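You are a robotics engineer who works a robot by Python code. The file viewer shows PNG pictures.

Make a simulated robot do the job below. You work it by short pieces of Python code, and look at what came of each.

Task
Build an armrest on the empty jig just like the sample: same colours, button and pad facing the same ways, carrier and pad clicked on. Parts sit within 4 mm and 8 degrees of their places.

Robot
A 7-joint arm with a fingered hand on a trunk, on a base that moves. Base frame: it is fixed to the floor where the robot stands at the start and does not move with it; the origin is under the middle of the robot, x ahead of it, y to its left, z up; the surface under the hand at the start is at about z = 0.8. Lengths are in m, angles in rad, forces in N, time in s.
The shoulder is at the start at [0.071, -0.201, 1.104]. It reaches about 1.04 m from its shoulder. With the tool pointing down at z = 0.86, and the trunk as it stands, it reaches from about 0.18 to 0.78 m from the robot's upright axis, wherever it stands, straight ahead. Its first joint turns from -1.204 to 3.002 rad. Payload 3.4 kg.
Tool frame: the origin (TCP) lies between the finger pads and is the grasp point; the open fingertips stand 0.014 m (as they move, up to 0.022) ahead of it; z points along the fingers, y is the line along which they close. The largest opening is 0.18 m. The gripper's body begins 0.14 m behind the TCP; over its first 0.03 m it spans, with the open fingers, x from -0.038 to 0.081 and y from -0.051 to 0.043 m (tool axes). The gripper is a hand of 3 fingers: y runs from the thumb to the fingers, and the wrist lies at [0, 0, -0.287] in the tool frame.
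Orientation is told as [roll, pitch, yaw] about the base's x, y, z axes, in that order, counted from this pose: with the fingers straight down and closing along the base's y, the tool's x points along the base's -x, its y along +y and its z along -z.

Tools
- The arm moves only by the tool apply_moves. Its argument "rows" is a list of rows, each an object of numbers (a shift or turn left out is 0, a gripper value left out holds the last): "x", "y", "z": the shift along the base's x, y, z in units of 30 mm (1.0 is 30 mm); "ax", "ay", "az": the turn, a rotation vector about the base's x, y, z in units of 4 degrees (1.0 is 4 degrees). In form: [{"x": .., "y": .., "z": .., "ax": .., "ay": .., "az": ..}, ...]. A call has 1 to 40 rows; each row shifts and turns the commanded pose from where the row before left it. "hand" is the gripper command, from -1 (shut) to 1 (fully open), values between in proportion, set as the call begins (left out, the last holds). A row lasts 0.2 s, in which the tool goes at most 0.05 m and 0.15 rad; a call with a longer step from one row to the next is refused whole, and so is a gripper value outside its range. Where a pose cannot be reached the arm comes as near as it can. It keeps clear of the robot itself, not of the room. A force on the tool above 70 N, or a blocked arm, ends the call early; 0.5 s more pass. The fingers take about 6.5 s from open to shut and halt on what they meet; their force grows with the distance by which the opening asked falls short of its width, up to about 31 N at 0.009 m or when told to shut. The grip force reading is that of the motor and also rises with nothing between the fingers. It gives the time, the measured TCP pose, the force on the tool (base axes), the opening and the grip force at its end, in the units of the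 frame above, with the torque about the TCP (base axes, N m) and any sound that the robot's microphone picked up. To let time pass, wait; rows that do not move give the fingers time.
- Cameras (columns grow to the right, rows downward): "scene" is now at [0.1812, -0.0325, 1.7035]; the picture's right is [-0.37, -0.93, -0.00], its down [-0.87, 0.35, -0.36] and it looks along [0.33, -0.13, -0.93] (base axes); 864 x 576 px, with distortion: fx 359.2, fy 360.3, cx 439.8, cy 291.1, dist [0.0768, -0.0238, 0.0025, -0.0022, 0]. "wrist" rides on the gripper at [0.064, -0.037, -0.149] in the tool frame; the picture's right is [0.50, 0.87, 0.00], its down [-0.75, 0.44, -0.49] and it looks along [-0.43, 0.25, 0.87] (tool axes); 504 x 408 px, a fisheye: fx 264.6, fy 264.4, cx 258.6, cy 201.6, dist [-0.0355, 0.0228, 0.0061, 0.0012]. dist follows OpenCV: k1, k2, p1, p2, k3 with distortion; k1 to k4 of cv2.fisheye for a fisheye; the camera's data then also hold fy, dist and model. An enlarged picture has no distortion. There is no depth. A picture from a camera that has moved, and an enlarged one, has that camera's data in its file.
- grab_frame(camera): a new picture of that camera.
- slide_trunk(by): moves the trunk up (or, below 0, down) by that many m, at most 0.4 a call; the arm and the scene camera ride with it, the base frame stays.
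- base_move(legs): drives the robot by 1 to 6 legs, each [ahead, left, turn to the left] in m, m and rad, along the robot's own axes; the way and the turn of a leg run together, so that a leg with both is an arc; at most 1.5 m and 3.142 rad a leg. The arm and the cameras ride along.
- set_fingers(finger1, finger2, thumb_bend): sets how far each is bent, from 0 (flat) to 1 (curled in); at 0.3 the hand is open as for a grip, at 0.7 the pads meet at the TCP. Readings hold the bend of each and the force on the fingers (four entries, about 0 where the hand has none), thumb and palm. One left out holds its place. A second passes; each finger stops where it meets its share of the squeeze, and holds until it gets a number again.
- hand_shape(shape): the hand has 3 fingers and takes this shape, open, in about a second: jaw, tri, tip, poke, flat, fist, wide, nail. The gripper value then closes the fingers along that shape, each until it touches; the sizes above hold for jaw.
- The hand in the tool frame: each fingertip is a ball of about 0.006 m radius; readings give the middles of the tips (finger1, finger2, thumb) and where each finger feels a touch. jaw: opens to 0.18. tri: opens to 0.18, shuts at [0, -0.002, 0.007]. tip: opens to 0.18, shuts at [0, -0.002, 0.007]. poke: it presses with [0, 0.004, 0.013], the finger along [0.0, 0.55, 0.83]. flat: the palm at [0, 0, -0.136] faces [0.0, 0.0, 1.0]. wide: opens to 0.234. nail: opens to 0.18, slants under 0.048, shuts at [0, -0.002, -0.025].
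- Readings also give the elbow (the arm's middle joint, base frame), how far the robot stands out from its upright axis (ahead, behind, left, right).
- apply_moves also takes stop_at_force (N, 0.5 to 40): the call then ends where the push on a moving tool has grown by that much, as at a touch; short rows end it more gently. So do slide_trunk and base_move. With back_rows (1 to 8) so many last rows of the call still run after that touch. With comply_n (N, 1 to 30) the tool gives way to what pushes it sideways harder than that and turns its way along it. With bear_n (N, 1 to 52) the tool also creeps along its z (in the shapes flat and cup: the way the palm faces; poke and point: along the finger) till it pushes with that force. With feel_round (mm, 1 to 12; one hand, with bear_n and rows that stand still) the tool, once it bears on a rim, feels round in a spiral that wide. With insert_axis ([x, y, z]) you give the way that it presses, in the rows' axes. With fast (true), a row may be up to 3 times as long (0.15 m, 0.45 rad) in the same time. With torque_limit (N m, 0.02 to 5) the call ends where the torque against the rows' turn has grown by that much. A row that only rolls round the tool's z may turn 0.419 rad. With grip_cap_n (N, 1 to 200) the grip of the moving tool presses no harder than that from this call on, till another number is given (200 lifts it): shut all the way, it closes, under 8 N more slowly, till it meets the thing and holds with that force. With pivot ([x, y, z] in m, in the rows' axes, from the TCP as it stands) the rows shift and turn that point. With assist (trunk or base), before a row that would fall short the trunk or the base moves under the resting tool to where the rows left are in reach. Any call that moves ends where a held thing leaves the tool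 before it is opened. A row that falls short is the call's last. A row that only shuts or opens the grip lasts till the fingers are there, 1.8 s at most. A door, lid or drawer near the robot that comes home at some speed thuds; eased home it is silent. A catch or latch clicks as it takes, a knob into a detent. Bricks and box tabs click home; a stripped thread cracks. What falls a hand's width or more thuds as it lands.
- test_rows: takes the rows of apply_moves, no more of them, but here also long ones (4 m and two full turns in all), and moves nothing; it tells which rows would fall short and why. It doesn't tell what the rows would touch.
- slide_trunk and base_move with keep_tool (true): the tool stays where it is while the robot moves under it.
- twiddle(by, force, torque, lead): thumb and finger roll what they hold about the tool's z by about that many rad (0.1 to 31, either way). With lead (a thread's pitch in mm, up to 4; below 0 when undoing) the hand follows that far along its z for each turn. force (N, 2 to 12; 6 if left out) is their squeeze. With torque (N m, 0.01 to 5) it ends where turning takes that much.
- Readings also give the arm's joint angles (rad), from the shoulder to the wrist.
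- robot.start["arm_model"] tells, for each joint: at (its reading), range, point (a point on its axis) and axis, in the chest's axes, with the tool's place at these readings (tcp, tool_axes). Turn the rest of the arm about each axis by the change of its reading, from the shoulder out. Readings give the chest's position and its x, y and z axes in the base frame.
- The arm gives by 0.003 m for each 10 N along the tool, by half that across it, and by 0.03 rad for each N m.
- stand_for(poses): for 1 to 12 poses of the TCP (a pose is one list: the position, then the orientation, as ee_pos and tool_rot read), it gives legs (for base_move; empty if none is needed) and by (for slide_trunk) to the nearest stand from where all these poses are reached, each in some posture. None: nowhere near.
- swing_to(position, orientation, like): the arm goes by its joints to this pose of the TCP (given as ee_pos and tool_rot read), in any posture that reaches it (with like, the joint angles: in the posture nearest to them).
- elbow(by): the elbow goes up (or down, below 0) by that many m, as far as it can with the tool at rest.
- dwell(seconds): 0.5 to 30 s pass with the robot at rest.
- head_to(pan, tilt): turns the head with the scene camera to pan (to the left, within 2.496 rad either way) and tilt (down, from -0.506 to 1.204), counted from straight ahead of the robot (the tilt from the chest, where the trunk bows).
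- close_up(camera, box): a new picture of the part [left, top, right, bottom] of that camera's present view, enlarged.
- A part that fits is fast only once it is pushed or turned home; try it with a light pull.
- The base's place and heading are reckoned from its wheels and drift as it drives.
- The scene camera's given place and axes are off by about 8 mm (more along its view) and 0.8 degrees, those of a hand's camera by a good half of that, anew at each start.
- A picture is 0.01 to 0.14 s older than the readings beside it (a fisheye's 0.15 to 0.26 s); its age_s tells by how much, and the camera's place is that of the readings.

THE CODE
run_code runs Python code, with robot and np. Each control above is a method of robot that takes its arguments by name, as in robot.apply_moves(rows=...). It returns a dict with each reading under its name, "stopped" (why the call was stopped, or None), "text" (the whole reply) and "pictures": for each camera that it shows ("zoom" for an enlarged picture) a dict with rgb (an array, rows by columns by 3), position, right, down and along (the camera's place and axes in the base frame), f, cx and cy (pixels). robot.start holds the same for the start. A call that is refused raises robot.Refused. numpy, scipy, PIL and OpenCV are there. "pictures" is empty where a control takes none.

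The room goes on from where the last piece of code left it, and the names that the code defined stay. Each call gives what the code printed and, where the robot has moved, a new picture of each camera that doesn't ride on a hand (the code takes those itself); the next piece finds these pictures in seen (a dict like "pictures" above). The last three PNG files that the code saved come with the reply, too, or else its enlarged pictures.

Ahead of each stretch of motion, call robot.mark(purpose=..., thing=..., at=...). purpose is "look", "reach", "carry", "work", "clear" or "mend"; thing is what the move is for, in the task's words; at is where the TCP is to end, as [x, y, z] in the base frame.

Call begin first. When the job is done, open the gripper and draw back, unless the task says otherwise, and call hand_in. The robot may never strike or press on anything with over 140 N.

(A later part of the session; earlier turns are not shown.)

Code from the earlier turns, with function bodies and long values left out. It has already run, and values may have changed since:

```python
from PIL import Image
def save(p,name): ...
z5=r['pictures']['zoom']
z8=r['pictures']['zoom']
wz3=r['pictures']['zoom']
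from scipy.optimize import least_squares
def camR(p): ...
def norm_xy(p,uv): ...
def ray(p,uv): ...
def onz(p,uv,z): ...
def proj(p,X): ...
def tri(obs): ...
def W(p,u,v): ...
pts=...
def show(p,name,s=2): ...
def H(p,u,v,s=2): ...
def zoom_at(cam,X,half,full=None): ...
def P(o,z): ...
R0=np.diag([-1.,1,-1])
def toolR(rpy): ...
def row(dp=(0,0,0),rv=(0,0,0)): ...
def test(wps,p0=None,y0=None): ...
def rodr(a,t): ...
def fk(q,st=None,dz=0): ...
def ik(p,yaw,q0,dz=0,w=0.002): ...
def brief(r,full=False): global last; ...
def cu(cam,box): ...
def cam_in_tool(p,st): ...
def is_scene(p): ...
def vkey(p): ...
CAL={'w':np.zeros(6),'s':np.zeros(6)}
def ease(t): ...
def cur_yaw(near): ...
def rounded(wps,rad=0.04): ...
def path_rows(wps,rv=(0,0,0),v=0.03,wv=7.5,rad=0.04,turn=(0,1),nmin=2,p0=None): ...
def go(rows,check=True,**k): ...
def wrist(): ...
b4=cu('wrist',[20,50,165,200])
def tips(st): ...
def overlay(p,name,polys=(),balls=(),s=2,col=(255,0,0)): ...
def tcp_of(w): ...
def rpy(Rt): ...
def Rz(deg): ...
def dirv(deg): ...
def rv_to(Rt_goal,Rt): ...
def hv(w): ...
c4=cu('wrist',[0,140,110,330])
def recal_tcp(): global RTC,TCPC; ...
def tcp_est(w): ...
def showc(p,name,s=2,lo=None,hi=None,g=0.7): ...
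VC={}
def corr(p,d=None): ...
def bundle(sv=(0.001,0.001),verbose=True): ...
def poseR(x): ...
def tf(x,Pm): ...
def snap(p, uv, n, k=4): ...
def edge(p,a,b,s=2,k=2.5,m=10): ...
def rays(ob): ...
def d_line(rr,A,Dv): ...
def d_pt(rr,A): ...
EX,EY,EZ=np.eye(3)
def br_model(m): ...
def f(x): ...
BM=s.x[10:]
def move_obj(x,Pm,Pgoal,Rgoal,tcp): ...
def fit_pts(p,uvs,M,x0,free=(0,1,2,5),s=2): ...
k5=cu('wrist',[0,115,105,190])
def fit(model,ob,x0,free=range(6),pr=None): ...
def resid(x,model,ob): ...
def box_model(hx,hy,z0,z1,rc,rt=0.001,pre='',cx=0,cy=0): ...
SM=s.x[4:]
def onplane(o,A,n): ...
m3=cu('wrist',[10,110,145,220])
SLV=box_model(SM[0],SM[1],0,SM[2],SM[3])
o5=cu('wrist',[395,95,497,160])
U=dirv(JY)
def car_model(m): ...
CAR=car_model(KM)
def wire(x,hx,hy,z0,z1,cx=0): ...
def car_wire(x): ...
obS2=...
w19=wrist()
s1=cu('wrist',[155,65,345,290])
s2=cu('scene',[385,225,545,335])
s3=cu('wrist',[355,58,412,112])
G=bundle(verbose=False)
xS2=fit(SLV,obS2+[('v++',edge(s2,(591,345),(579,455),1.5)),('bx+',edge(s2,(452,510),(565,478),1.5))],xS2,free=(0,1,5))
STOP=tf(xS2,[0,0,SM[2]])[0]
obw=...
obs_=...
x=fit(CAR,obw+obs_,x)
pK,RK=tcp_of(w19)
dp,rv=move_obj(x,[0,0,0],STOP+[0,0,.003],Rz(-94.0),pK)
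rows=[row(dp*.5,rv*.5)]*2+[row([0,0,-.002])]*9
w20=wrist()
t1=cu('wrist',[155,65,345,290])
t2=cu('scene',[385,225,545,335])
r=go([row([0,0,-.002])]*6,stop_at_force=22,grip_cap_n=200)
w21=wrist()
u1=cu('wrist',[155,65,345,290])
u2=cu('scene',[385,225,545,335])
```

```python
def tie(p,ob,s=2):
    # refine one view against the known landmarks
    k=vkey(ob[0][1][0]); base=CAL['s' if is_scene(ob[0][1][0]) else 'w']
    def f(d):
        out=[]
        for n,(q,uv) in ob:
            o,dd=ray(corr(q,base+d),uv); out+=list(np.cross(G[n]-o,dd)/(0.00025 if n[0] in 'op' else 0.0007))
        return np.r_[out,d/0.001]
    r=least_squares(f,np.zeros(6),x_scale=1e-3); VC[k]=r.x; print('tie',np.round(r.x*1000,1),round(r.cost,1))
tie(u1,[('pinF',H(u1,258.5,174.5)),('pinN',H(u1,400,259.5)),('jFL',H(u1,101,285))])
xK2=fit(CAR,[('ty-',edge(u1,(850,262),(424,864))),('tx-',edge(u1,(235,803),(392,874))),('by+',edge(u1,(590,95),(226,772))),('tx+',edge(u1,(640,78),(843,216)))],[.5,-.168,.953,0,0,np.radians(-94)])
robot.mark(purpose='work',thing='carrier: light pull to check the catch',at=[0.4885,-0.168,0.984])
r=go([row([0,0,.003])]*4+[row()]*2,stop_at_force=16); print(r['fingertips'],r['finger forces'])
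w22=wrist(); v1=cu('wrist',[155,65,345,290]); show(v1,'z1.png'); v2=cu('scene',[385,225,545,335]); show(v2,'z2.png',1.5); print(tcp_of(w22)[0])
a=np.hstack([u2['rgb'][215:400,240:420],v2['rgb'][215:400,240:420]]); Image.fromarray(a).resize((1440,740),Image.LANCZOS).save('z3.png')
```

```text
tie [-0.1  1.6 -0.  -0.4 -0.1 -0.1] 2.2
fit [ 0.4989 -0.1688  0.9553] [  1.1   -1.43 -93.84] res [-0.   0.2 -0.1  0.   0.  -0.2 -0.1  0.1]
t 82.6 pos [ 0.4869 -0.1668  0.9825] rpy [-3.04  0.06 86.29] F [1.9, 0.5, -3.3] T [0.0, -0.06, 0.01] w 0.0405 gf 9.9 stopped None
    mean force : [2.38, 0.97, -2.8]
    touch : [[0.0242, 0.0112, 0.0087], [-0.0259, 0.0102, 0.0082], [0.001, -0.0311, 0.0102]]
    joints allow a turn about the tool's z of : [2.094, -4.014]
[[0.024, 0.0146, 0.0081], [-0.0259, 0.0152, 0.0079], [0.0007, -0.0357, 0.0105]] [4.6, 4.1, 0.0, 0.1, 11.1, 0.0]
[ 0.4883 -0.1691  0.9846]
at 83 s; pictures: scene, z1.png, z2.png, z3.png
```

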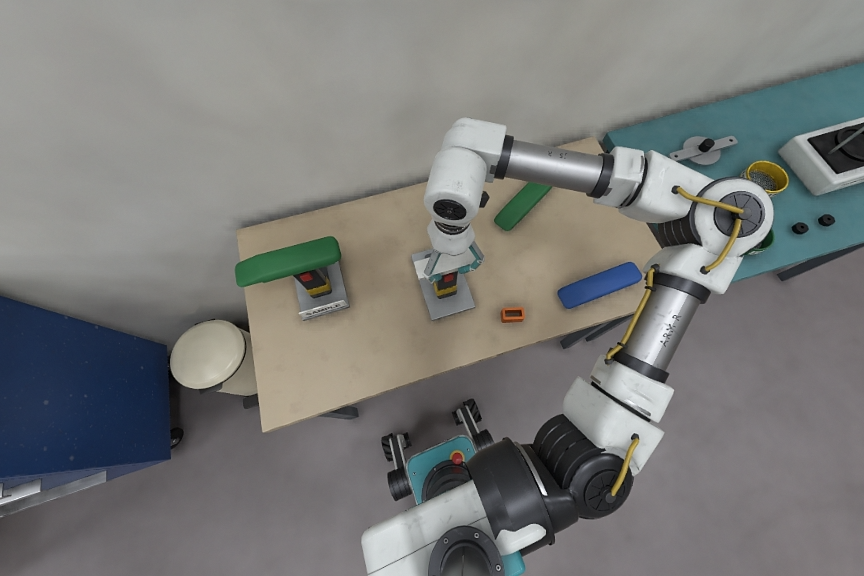

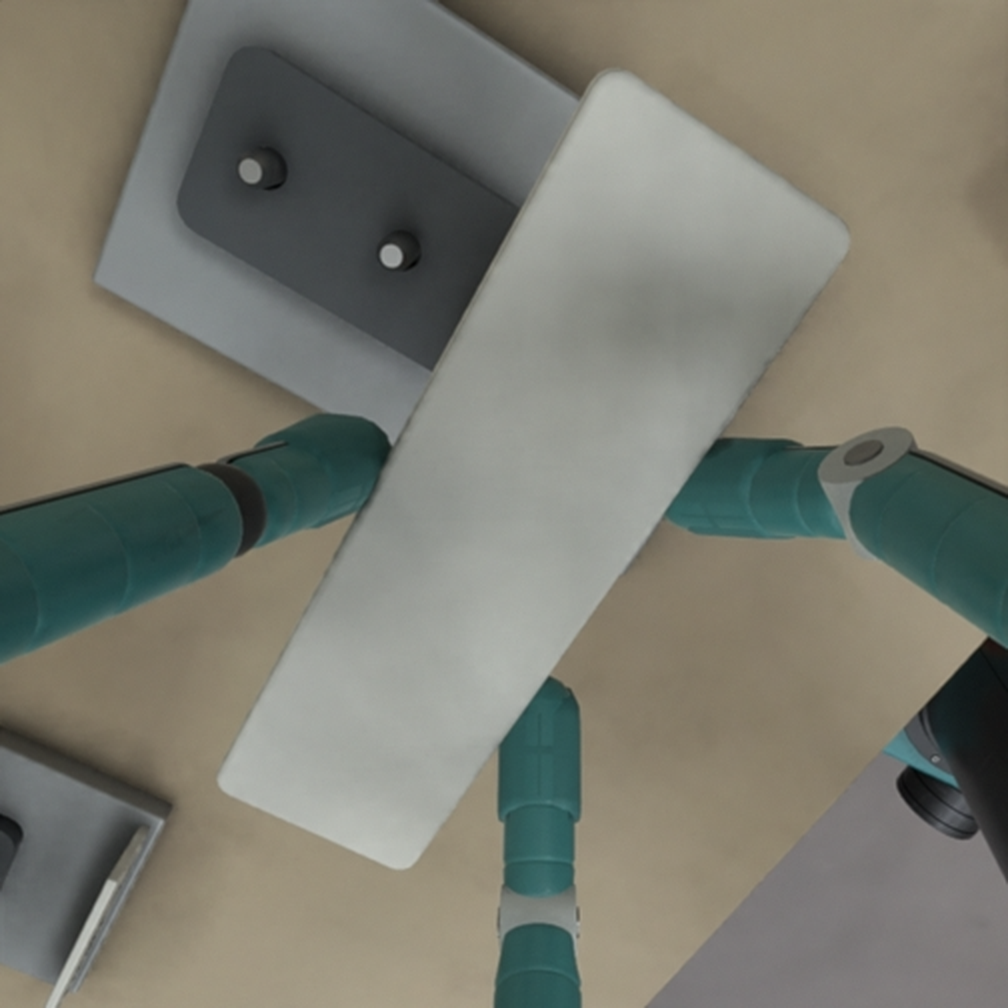

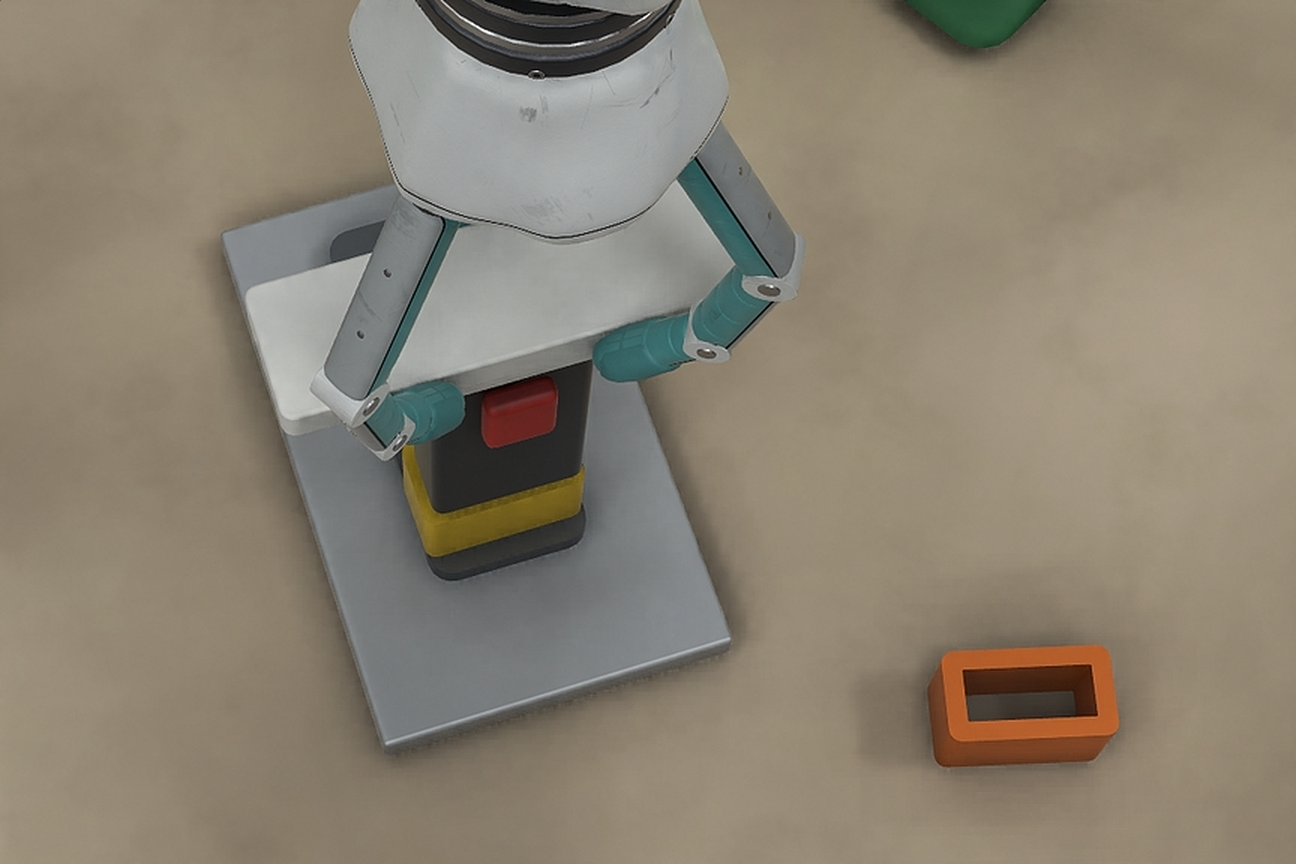

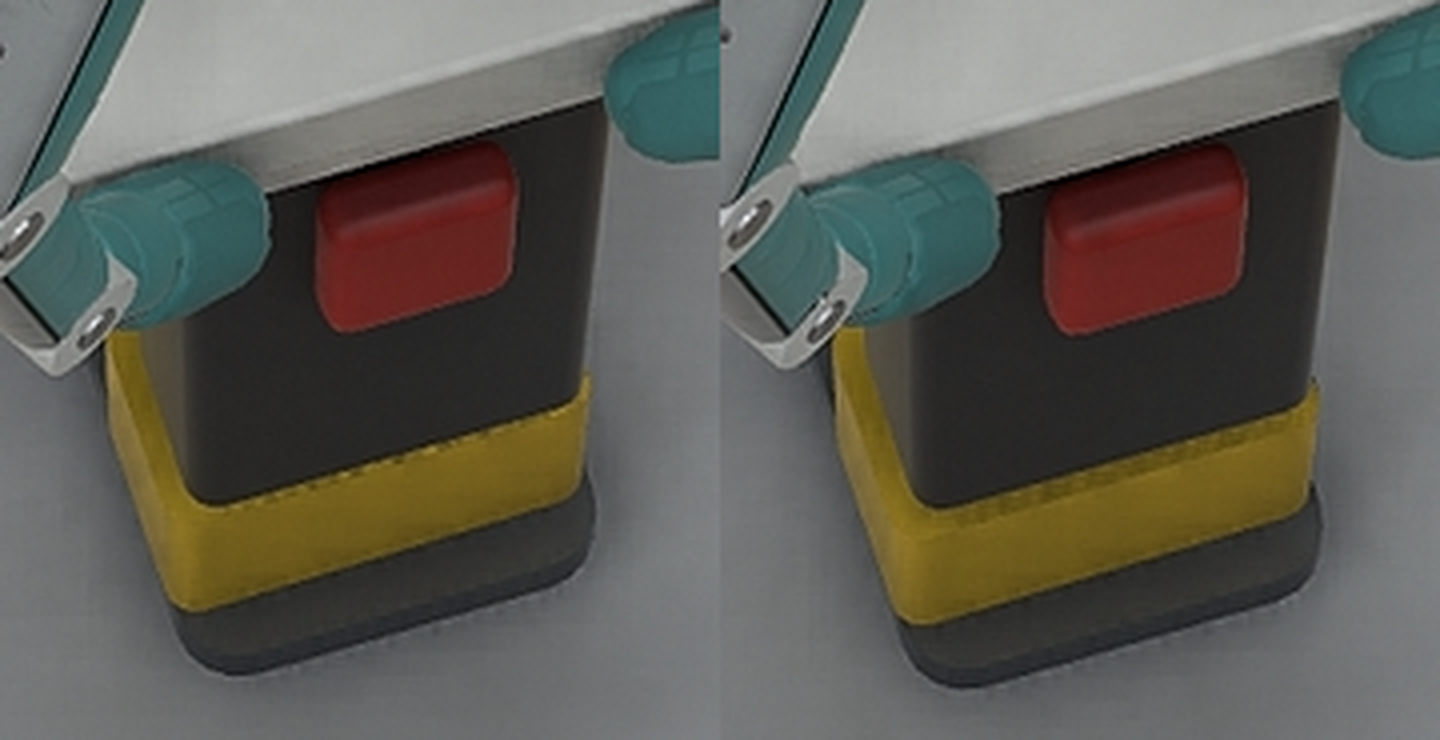

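```python
showc(m3,'z1.png'); showc(wz3,'z2.png'); pz=cu('scene',[475,165,575,235]); showc(pz,'z3.png',1.5)
```

```text
at 83 s; pictures: z1.png, z2.png, z3.png
```

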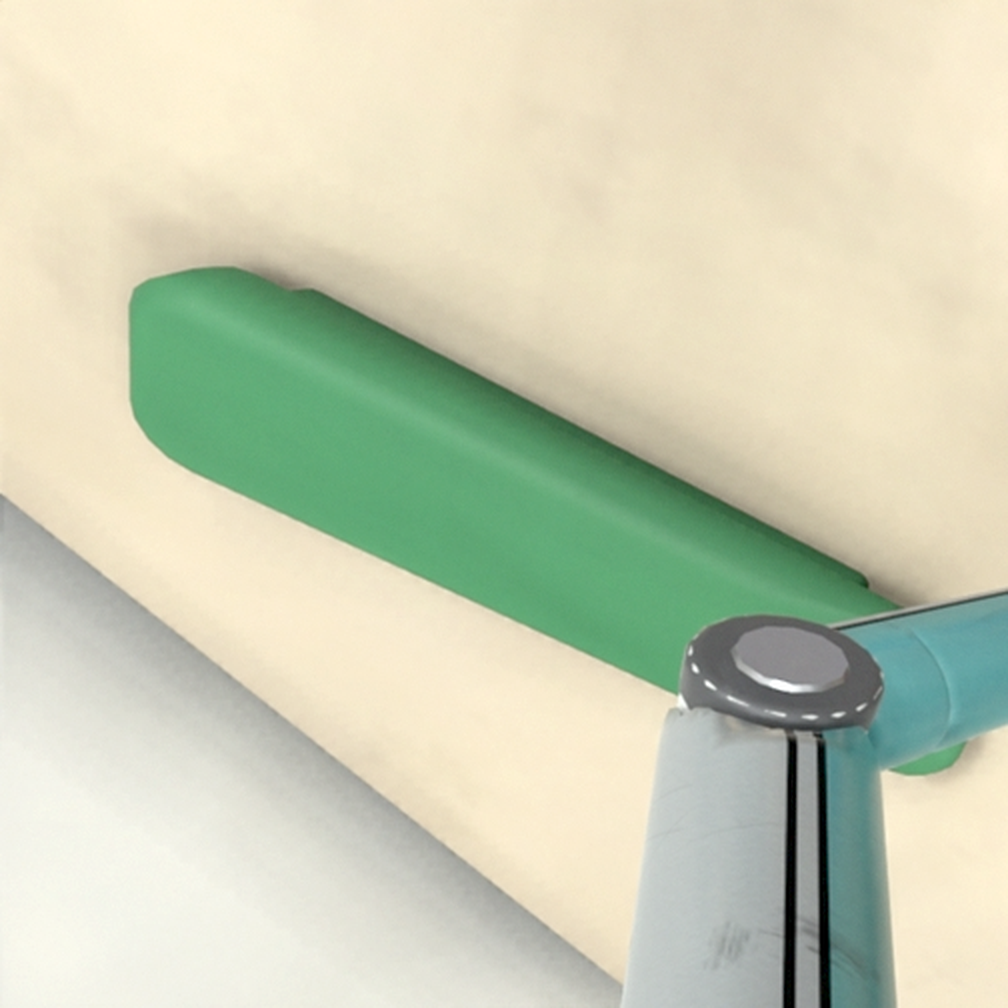

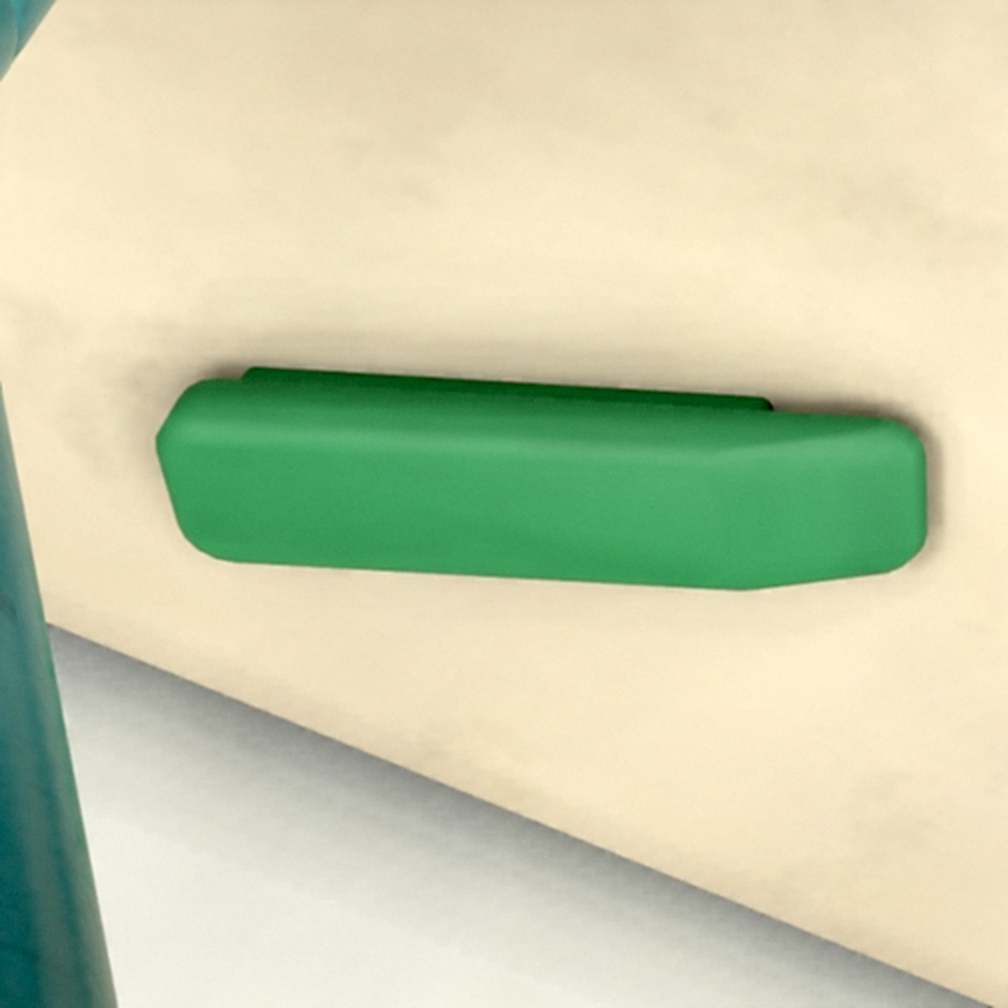

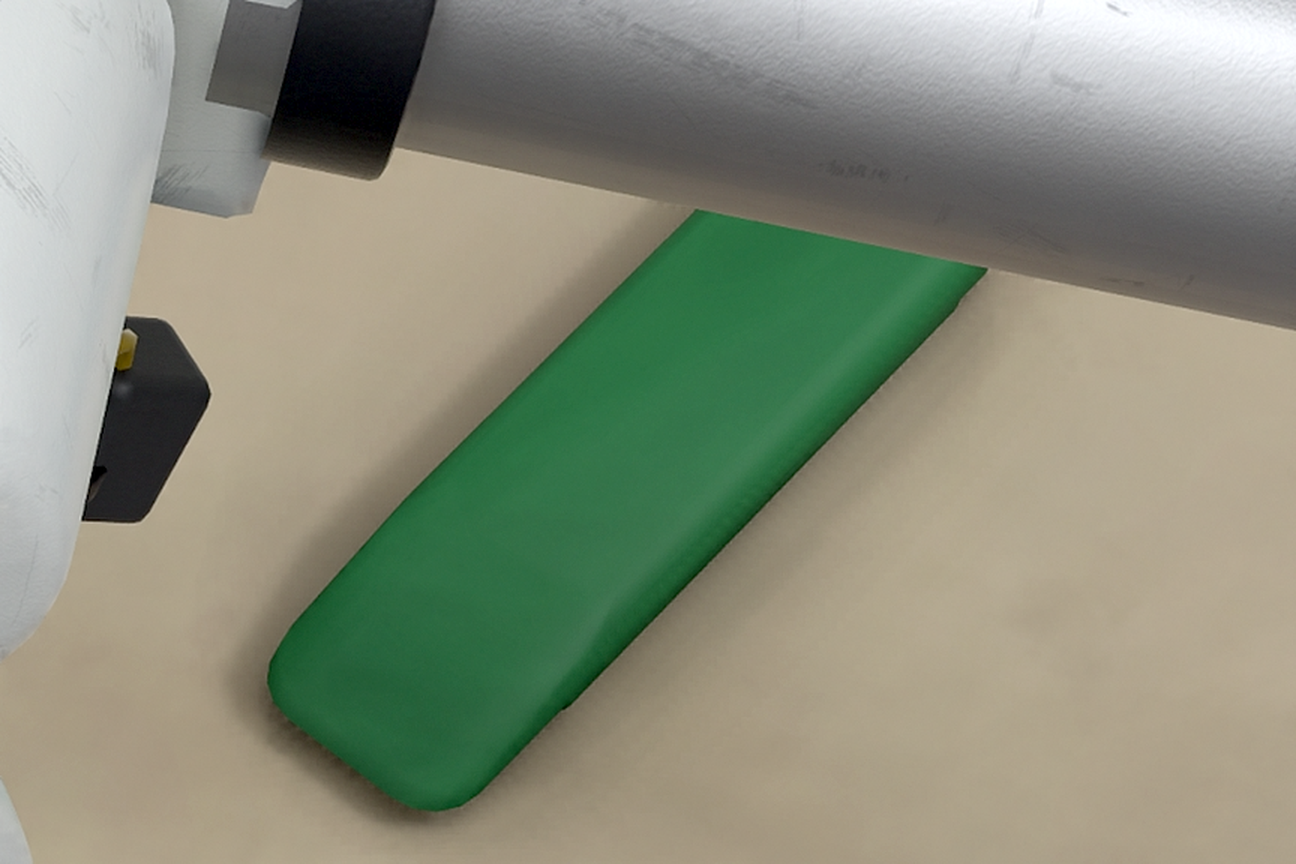

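```python
ZJ=G['pinN'][2]-.022; ZT=ZJ-.0102
def pad_model(m):
    sx,sy,sz,hy,z1,xr,xn,zn,rt,rb=m
    M=box_model(sx,sy,0,sz,.003,pre='s')
    for s_,a in ((1,'+'),(-1,'-')):
        M['ty'+a]=([0,s_*(hy-rt),z1-rt],EX,rt,[0,s_,1]); M['by'+a]=([0,s_*(hy-rb),sz+rb],EX,rb,[0,s_,-1])
        M['sc+'+a]=([sx-.001,s_*(sy-.001),0],None); M['sc-'+a]=([-sx+.001,s_*(sy-.001),0],None)
    M['tx-']=([xr+rt,0,z1-rt],EY,rt,[-1,0,1]); M['bx-']=([xr+rb,0,sz+rb],EY,rb,[-1,0,-1]); M['nx']=([xn-.003,0,zn],EY,.003,[1,0,0])
    return M
obD=[('sby+',edge(m3,(330,296),(850,569))),('ty-',edge(m3,(215,480),(670,690))),('tx-',edge(m3,(129,315),(130,400))),('by+',edge(m3,(245,271),(280,288))),('by+',edge(m3,(873,591),(895,602))),('sc++',[H(m3,865,578)]),('sc-+',[H(m3,310,289)]),
('sby+',edge(wz3,(265,367),(750,396))),('ty-',edge(wz3,(240,562),(730,589))),('tx-',edge(wz3,(158,452),(176,518))),('by+',edge(wz3,(785,412),(880,417))),('nx',edge(wz3,(926,465),(927,535))),('sc++',[H(wz3,768,399)]),('sc-+',[H(wz3,249,368)]),
('sby+',edge(k5,(230,451),(730,455))),('ty-',edge(k5,(250,661),(750,662))),('tx-',edge(k5,(78,518),(140,602))),('by+',edge(k5,(755,458),(845,458))),('nx',edge(k5,(912,505),(947,595))),
('by-',edge(o5,(170,457),(760,466))),('ty+',edge(o5,(260,655),(700,660))),('tx-',edge(o5,(838,520),(778,622))),('nx',edge(o5,(96,500),(65,600))),
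('ty-',edge(z5,(490,141),(315,319),1)),('tx-',edge(z5,(540,137),(584,168),1)),('nx',edge(z5,(247,442),(295,476),1)),('sby+',edge(z5,(565,245),(390,427),1)),('by+',edge(z5,(376,438),(342,473),1))]
rD=[(k,rays(o)) for k,o in obD]
x0=np.array([.672,-.495,np.radians(116),.076,.027,.01,.03,.036,-.09,.135,.014,.009,.003])
s=least_squares(lambda x:np.r_[resid(np.r_[x[:2],ZT,0,0,x[2]],pad_model(x[3:]),rD),(x[3:]-x0[3:])*.03],x0,loss='soft_l1',f_scale=.0003,x_scale=1e-3)
xD=np.r_[s.x[:2],ZT,0,0,s.x[2]]; DM=s.x[3:]; PAD=pad_model(DM); print(xD,np.degrees(xD[5]),DM,np.round(s.fun*1000,1))
def pad_wire(x): return wire(x,DM[0],DM[1],0,DM[2])+wire(x,(DM[6]-DM[5])/2,DM[3],DM[2],DM[4],cx=(DM[6]+DM[5])/2)
overlay(wz3,'z1.png',pad_wire(xD)); overlay(m3,'z2.png',pad_wire(xD))
obSam=[('ty-',edge(z8,(230,232),(690,104),1)),('sby+',edge(z8,(270,431),(735,300),1)),('nx',edge(z8,(62,355),(70,425),1)),('by+',edge(z8,(130,459),(240,431),1)),('sc++',[H(z8,251,434,1)]),('sc-+',[H(z8,752,294,1)]),('sby-',edge(c4,(20,384),(470,446))),('ty+',edge(c4,(20,833),(400,868)))]
xSam=fit(PAD,obSam[:6]+obSam[6:7],[.62,.14,.968,0,0,np.radians(86)],free=(0,1,2,5))
overlay(c4,'z3.png',pad_wire(xSam))
print('sample pins',P(H(corr(b4),687,446),G['pinN'][2]),P(H(corr(b4),713,596),G['pinN'][2]),'-> post',P(H(corr(b4),713,596),G['pinN'][2])-BM[3]*U)
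```

```text
[ 0.6744 -0.4939  0.8004  0.      0.      2.0238] 115.95383635466288 [ 0.0772  0.0282  0.0075  0.0289  0.026  -0.0959  0.1241  0.0079  0.0059 -0.0014] [ 0.6  0.7  0.5  0.7  1.1  1.2  0.1 -0.3 -0.4 -0.3  0.1  0.6  0.1  0.5  0.8  0.1 -0.4 -0.3 -0.6 -0.4 -0.4 -0.4  0.5  0.5  0.   0.  -0.1 -0.3 -0.1 -0.4 -0.6
 -0.3 -0.1  0.  -0.1  0.   0.  -0.  -0.1  0.   0.1 -0.1  0.   0.1  0.  -0.  -0.3 -0.3  0.1  0.1 -0.2 -0.1  0.2  0.2 -0.2 -0.2 -0.2 -0.2  0.2  0.2  0.   0.
 -0.1 -0.  -0.3 -0.2 -0.3 -0.2 -0.1 -0.1]
fit [0.6209 0.1351 0.9717] [ 0.   0.  86.2] res [-0.1 -0.1  0.1  0.1 -0.3 -0.2  0.1  0.1  0.   0.2  0.1 -0.8  0.3 -0.4  0.1 -0.1]
sample pins [0.7092 0.1292 0.8326] [0.6666 0.1319 0.8326] -> post [0.6216 0.1349 0.8326]
at 83 s; pictures: z1.png, z2.png, z3.png
```

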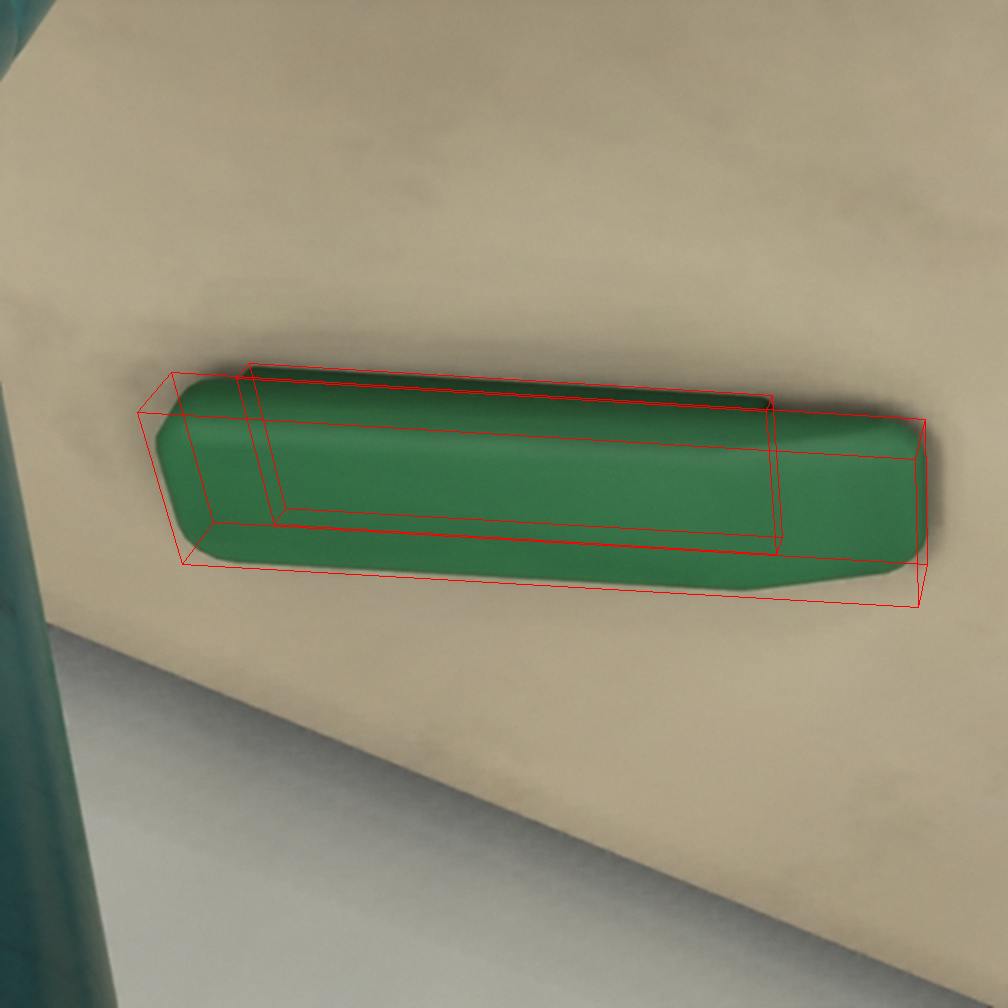

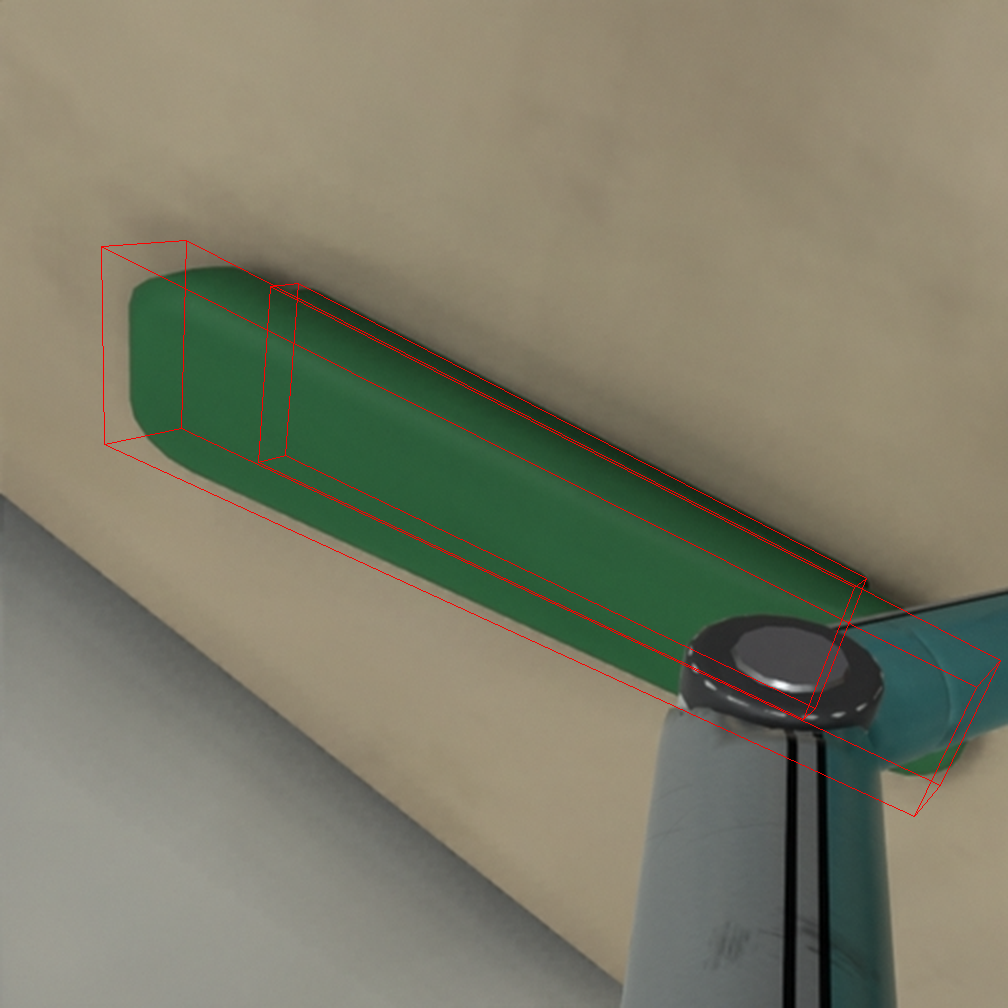

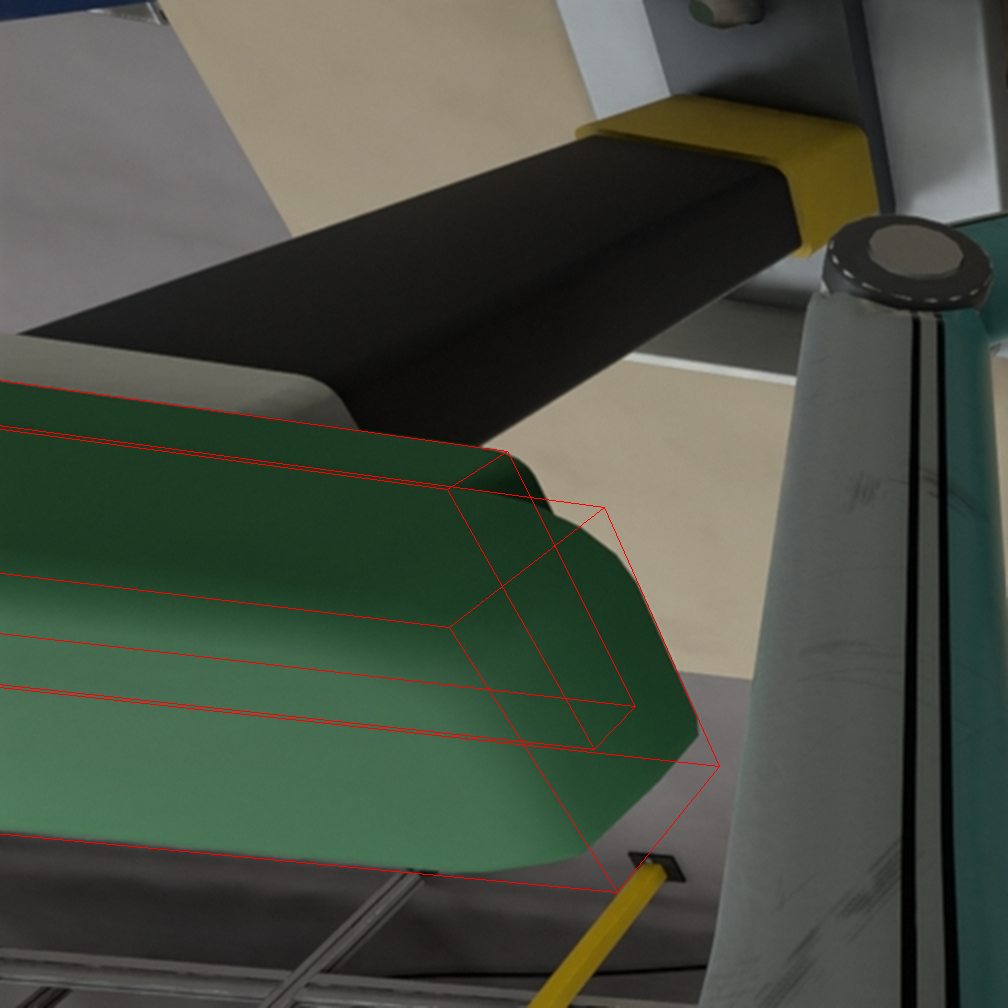

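```python
robot.mark(purpose='work',thing='carrier and sleeve back down on the collar',at=[0.488,-0.168,0.978])
r=go([row([.0005,0,-.003]),row([.0005,0,-.003])])
p=np.array(r['ee_pos']); Rt=toolR(r['tool_rot'])
robot.mark(purpose='clear',thing='carrier',at=[p[0],p[1],1.03])
r=robot.apply_moves(rows=[row()],hand=hv(0.088)); brief(r); print(r['fingertips'],r['shape'])
assert r['gripper_width']>0.075
da=np.degrees(xD[5])
goal=xD[:3]+0.002*dirv(da)-0.0112*dirv(da-90)+[0,0,.0215]
print('pad origin in tool',(Rz(da)@R0).T@(xD[:3]-goal))
robot.mark(purpose='reach',thing='green pad',at=goal.tolist())
hov=goal+[0,0,.042]
rows=path_rows([[p[0],p[1],1.04],[hov[0]-.02,hov[1]+.04,.975],hov],rv_to(Rz(da)@R0,Rt),v=0.038,p0=p,turn=(.2,.9),rad=0.06); print(len(rows))
r=go(rows,hand=hv(0.122)); print(r['fingertips'],r['elbow'])
w23=wrist(); show(w23,'w.png'); x1=cu('wrist',[150,45,345,280]); show(x1,'z1.png'); x2=cu('scene',[385,225,545,335]); show(x2,'z2.png',1.5)
```

```text
t 83.4 pos [ 0.4898 -0.1671  0.9776] rpy [-3.04  0.06 86.29] F [0.8, -0.6, -0.4] T [0.03, -0.04, 0.04] w 0.0405 gf 9.5 stopped None
    touch : [[0.0237, 0.0116, 0.0087], [-0.0266, 0.0109, 0.0078], [-0.0004, -0.0315, 0.0101]]
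    joints allow a turn about the tool's z of : [2.094, -4.014]
t 84.7 pos [ 0.4896 -0.167   0.9776] rpy [-2.81  0.17 86.34] F [0.2, 0.0, -0.2] T [0.01, -0.01, -0.02] w 0.0881 gf 0.0 stopped None
    mean force : [0.5, -0.18, -0.04]
    joints allow a turn about the tool's z of : [2.094, -4.014]
[[0.0425, 0.0252, 0.0081], [-0.0428, 0.0242, 0.0072], [0.0001, -0.0504, 0.0064]] jaw
pad origin in tool [ 0.002  -0.0112  0.0215]
17
t 88.6 pos [ 0.6624 -0.4967  0.8634] rpy [  0.    -0.17 115.97] F [-0.2, 0.1, 0.3] T [0.0, 0.04, 0.01] w 0.1214 gf 0.0 stopped None
    joints allow a turn about the tool's z of : [3.491, -2.443]
[[0.0583, 0.0335, 0.0079], [-0.0586, 0.0344, 0.0064], [-0.0002, -0.0675, 0.0065]] [0.3041, -0.5077, 1.1571]
at 89 s; pictures: scene, w.png, z1.png, z2.png
```

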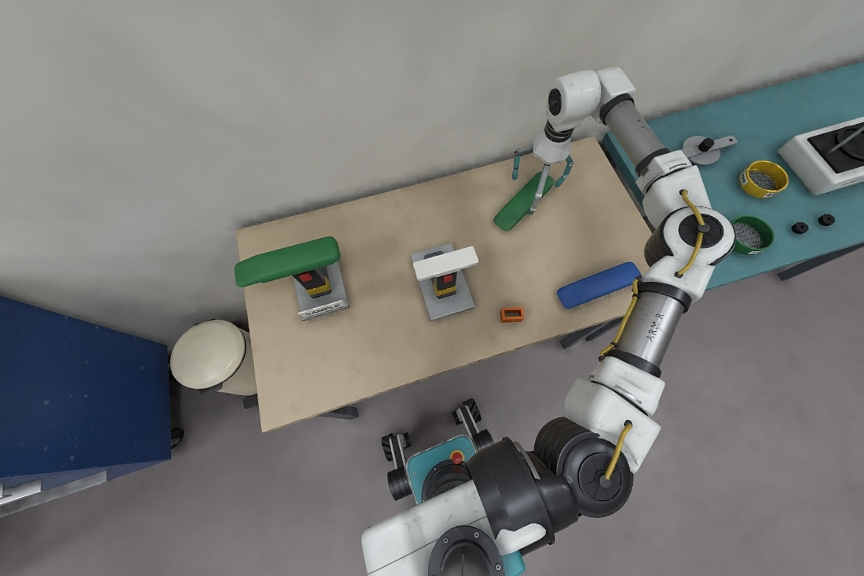

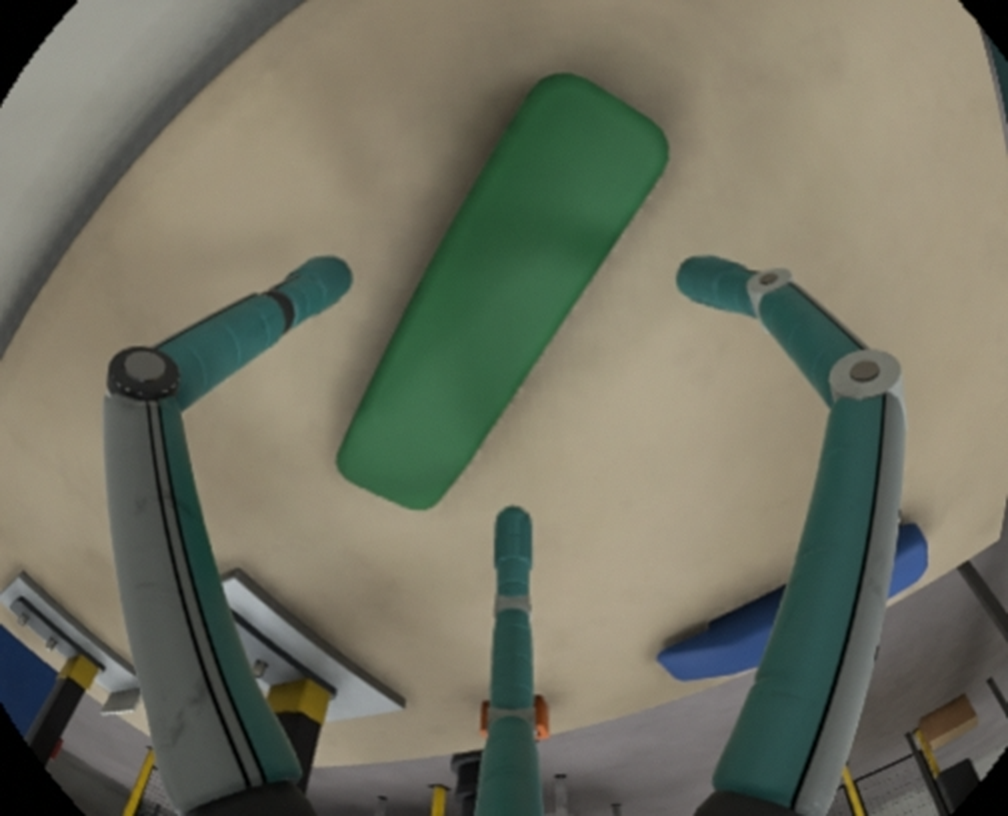

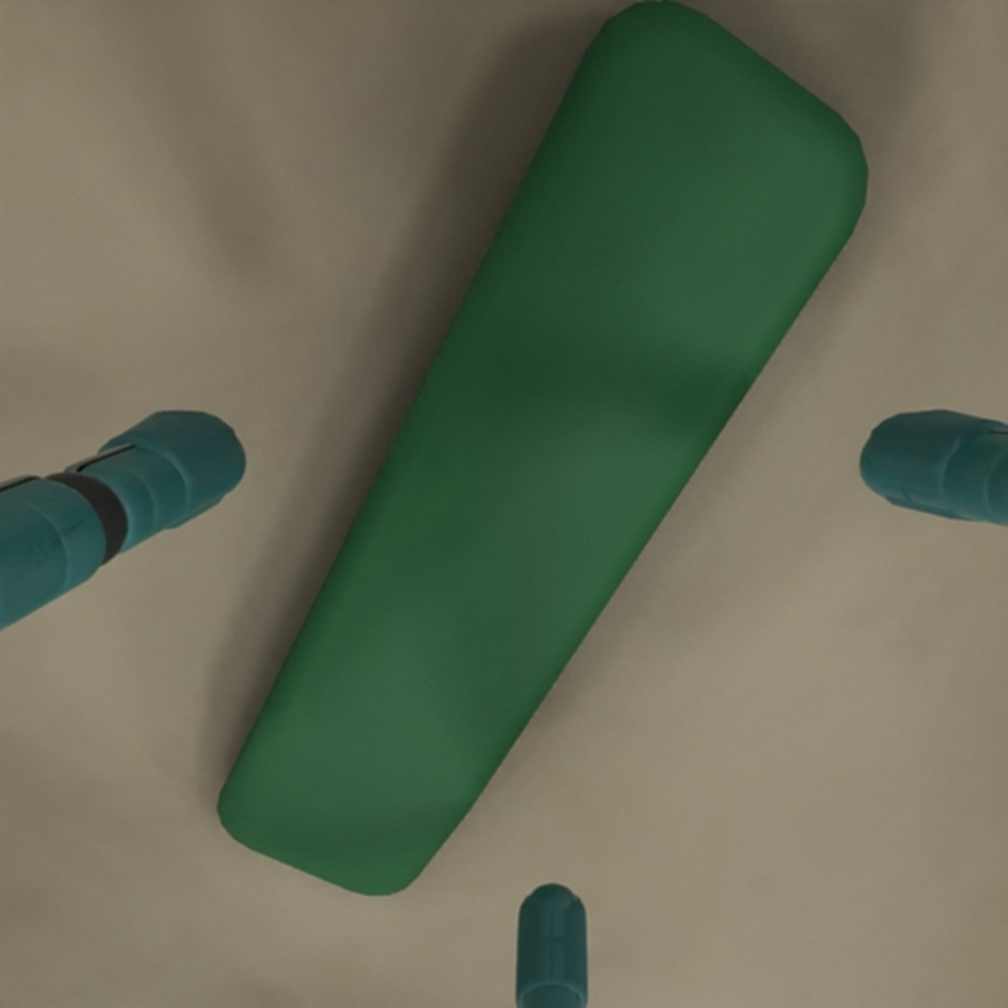

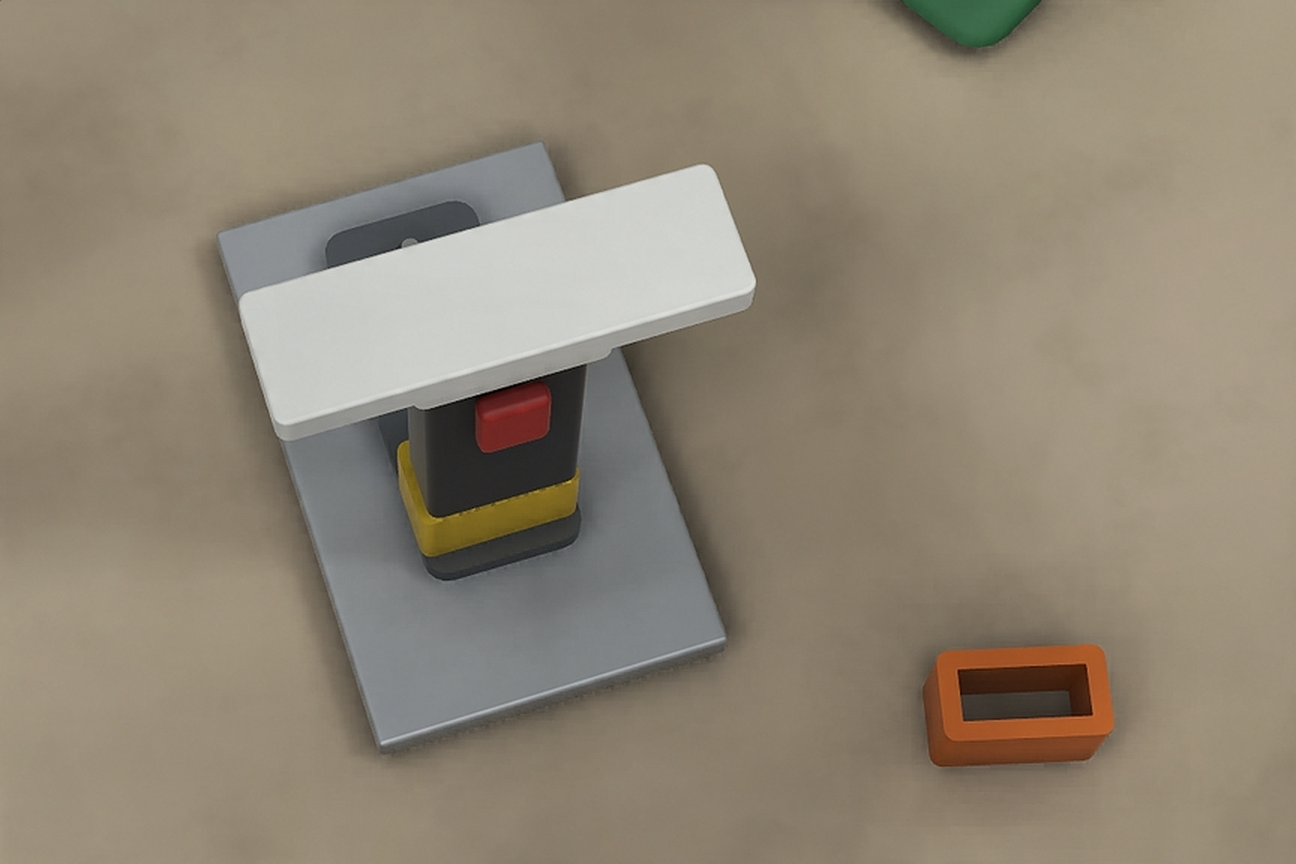

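```python
tie(x2,[(n,H(x2,*uv,1.5)) for n,uv in dict(o1=(957.5,669.5),o2=(1086,664),o3=(1091.5,715.5),o4=(963,721),jFL=(216,235.5),jFR=(542,142),jNR=(727,637.5),jNL=(379,745)).items()])
obK3=[('ty+',edge(x2,(255,291),(695,165),1.5)),('tx+',edge(x2,(716,176),(755,278),1.5)),('by-',edge(x2,(298,438),(405,406),1.5)),('by-',edge(x2,(620,346),(742,310),1.5)),('sby-',edge(x2,(432,407),(600,358),1.5)),('bx-',edge(x2,(240,322),(274,428),1.5))]
xK3=fit(CAR,obK3,[.5,-.169,.954,0,0,np.radians(-94)],free=(0,1,5))
xS3=fit(SLV,[('v++',edge(x2,(586,368),(577,460),1.5)),('bx+',edge(x2,(450,516),(562,482),1.5)),('v--',edge(x2,(408,412),(410,438),1.5))],xS2,free=(0,1,5))
obx=[('by-',edge(x1,(585,52),(226,785))),('ty+',edge(x1,(845,248),(490,780))),('nx',edge(x1,(250,849),(350,890))),('bx-',edge(x1,(712,17),(825,104)))]
x=fit(PAD,obx,xD,free=(0,1,2,5))
p,Rt=tcp_of(w23); print('pad in tool',Rt.T@(x[:3]-p),p,rpy(Rt))
```

```text
tie [ 0.  -0.1  0.   0.1  0.1  0.1] 1.1
fit [ 0.4984 -0.1695  0.954 ] [  0.     0.   -94.04] res [ 0.1  0.1 -0.   0.1 -0.  -0.1 -0.1  0.   0.2  0.2 -0.1  0. ]
fit [ 0.4986 -0.1694  0.8493] [  0.     0.   175.89] res [-0.2 -0.   0.  -0.  -0.  -0.1]
fit [ 0.6756 -0.4957  0.8003] [  0.   0. 116.] res [ 0.3  0.2  0.2  0.3 -0.1 -0.1 -0.  -0.1]
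pad in tool [ 0.0038 -0.0134  0.0654] [ 0.6619 -0.4983  0.8656] [ -0.0437  -0.1628 115.9739]
at 89 s; pictures: none, as the robot has not moved
```

```python
da=np.degrees(x[5]); g=x[:3]+0.002*dirv(da)-0.0112*dirv(da-90)+[0,0,.022]
r=go(path_rows([g],rv_to(Rz(da)@R0,Rt),v=0.012,p0=p),hand=hv(0.112))
assert np.linalg.norm(r['wrist_force'])<3
r=robot.set_fingers(finger1=0.555,finger2=0.555,thumb_bend=0.60); brief(r); print(r['fingertips'],r['finger forces'],r['bend'])
w24=wrist(); show(w24,'w.png'); y1=cu('wrist',[140,20,365,300]); show(y1,'z1.png'); y2=cu('scene',[475,150,595,240]); show(y2,'z2.png',1.5)
```

```text
t 90.1 pos [ 0.6657 -0.4983  0.8212] rpy [  0.    -0.17 115.97] F [-0.5, -0.2, -0.1] T [0.02, -0.01, 0.02] w 0.1115 gf 0.1 stopped None
    joints allow a turn about the tool's z of : [3.491, -2.443]
t 91.3 pos [ 0.6662 -0.4985  0.8206] rpy [ -0.4   -0.06 115.91] F [-0.7, -0.3, 2.4] T [0.08, -0.06, 0.02] w 0.0589 gf 19.2 stopped None
    mean force : [0.11, 0.06, 1.02]
    touch : [[0.0361, 0.0148, 0.0077], [-0.0376, 0.0151, 0.0079], [-0.0004, -0.0424, 0.0086]]
[[0.0355, 0.0193, 0.0071], [-0.0365, 0.0193, 0.0081], [0.0002, -0.0461, 0.0096]] [9.4, 9.9, 0.0, 0.1, 18.1, 0.0] [0.55, 0.54, 0.55]
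at 91 s; pictures: scene, w.png, z1.png, z2.png
```

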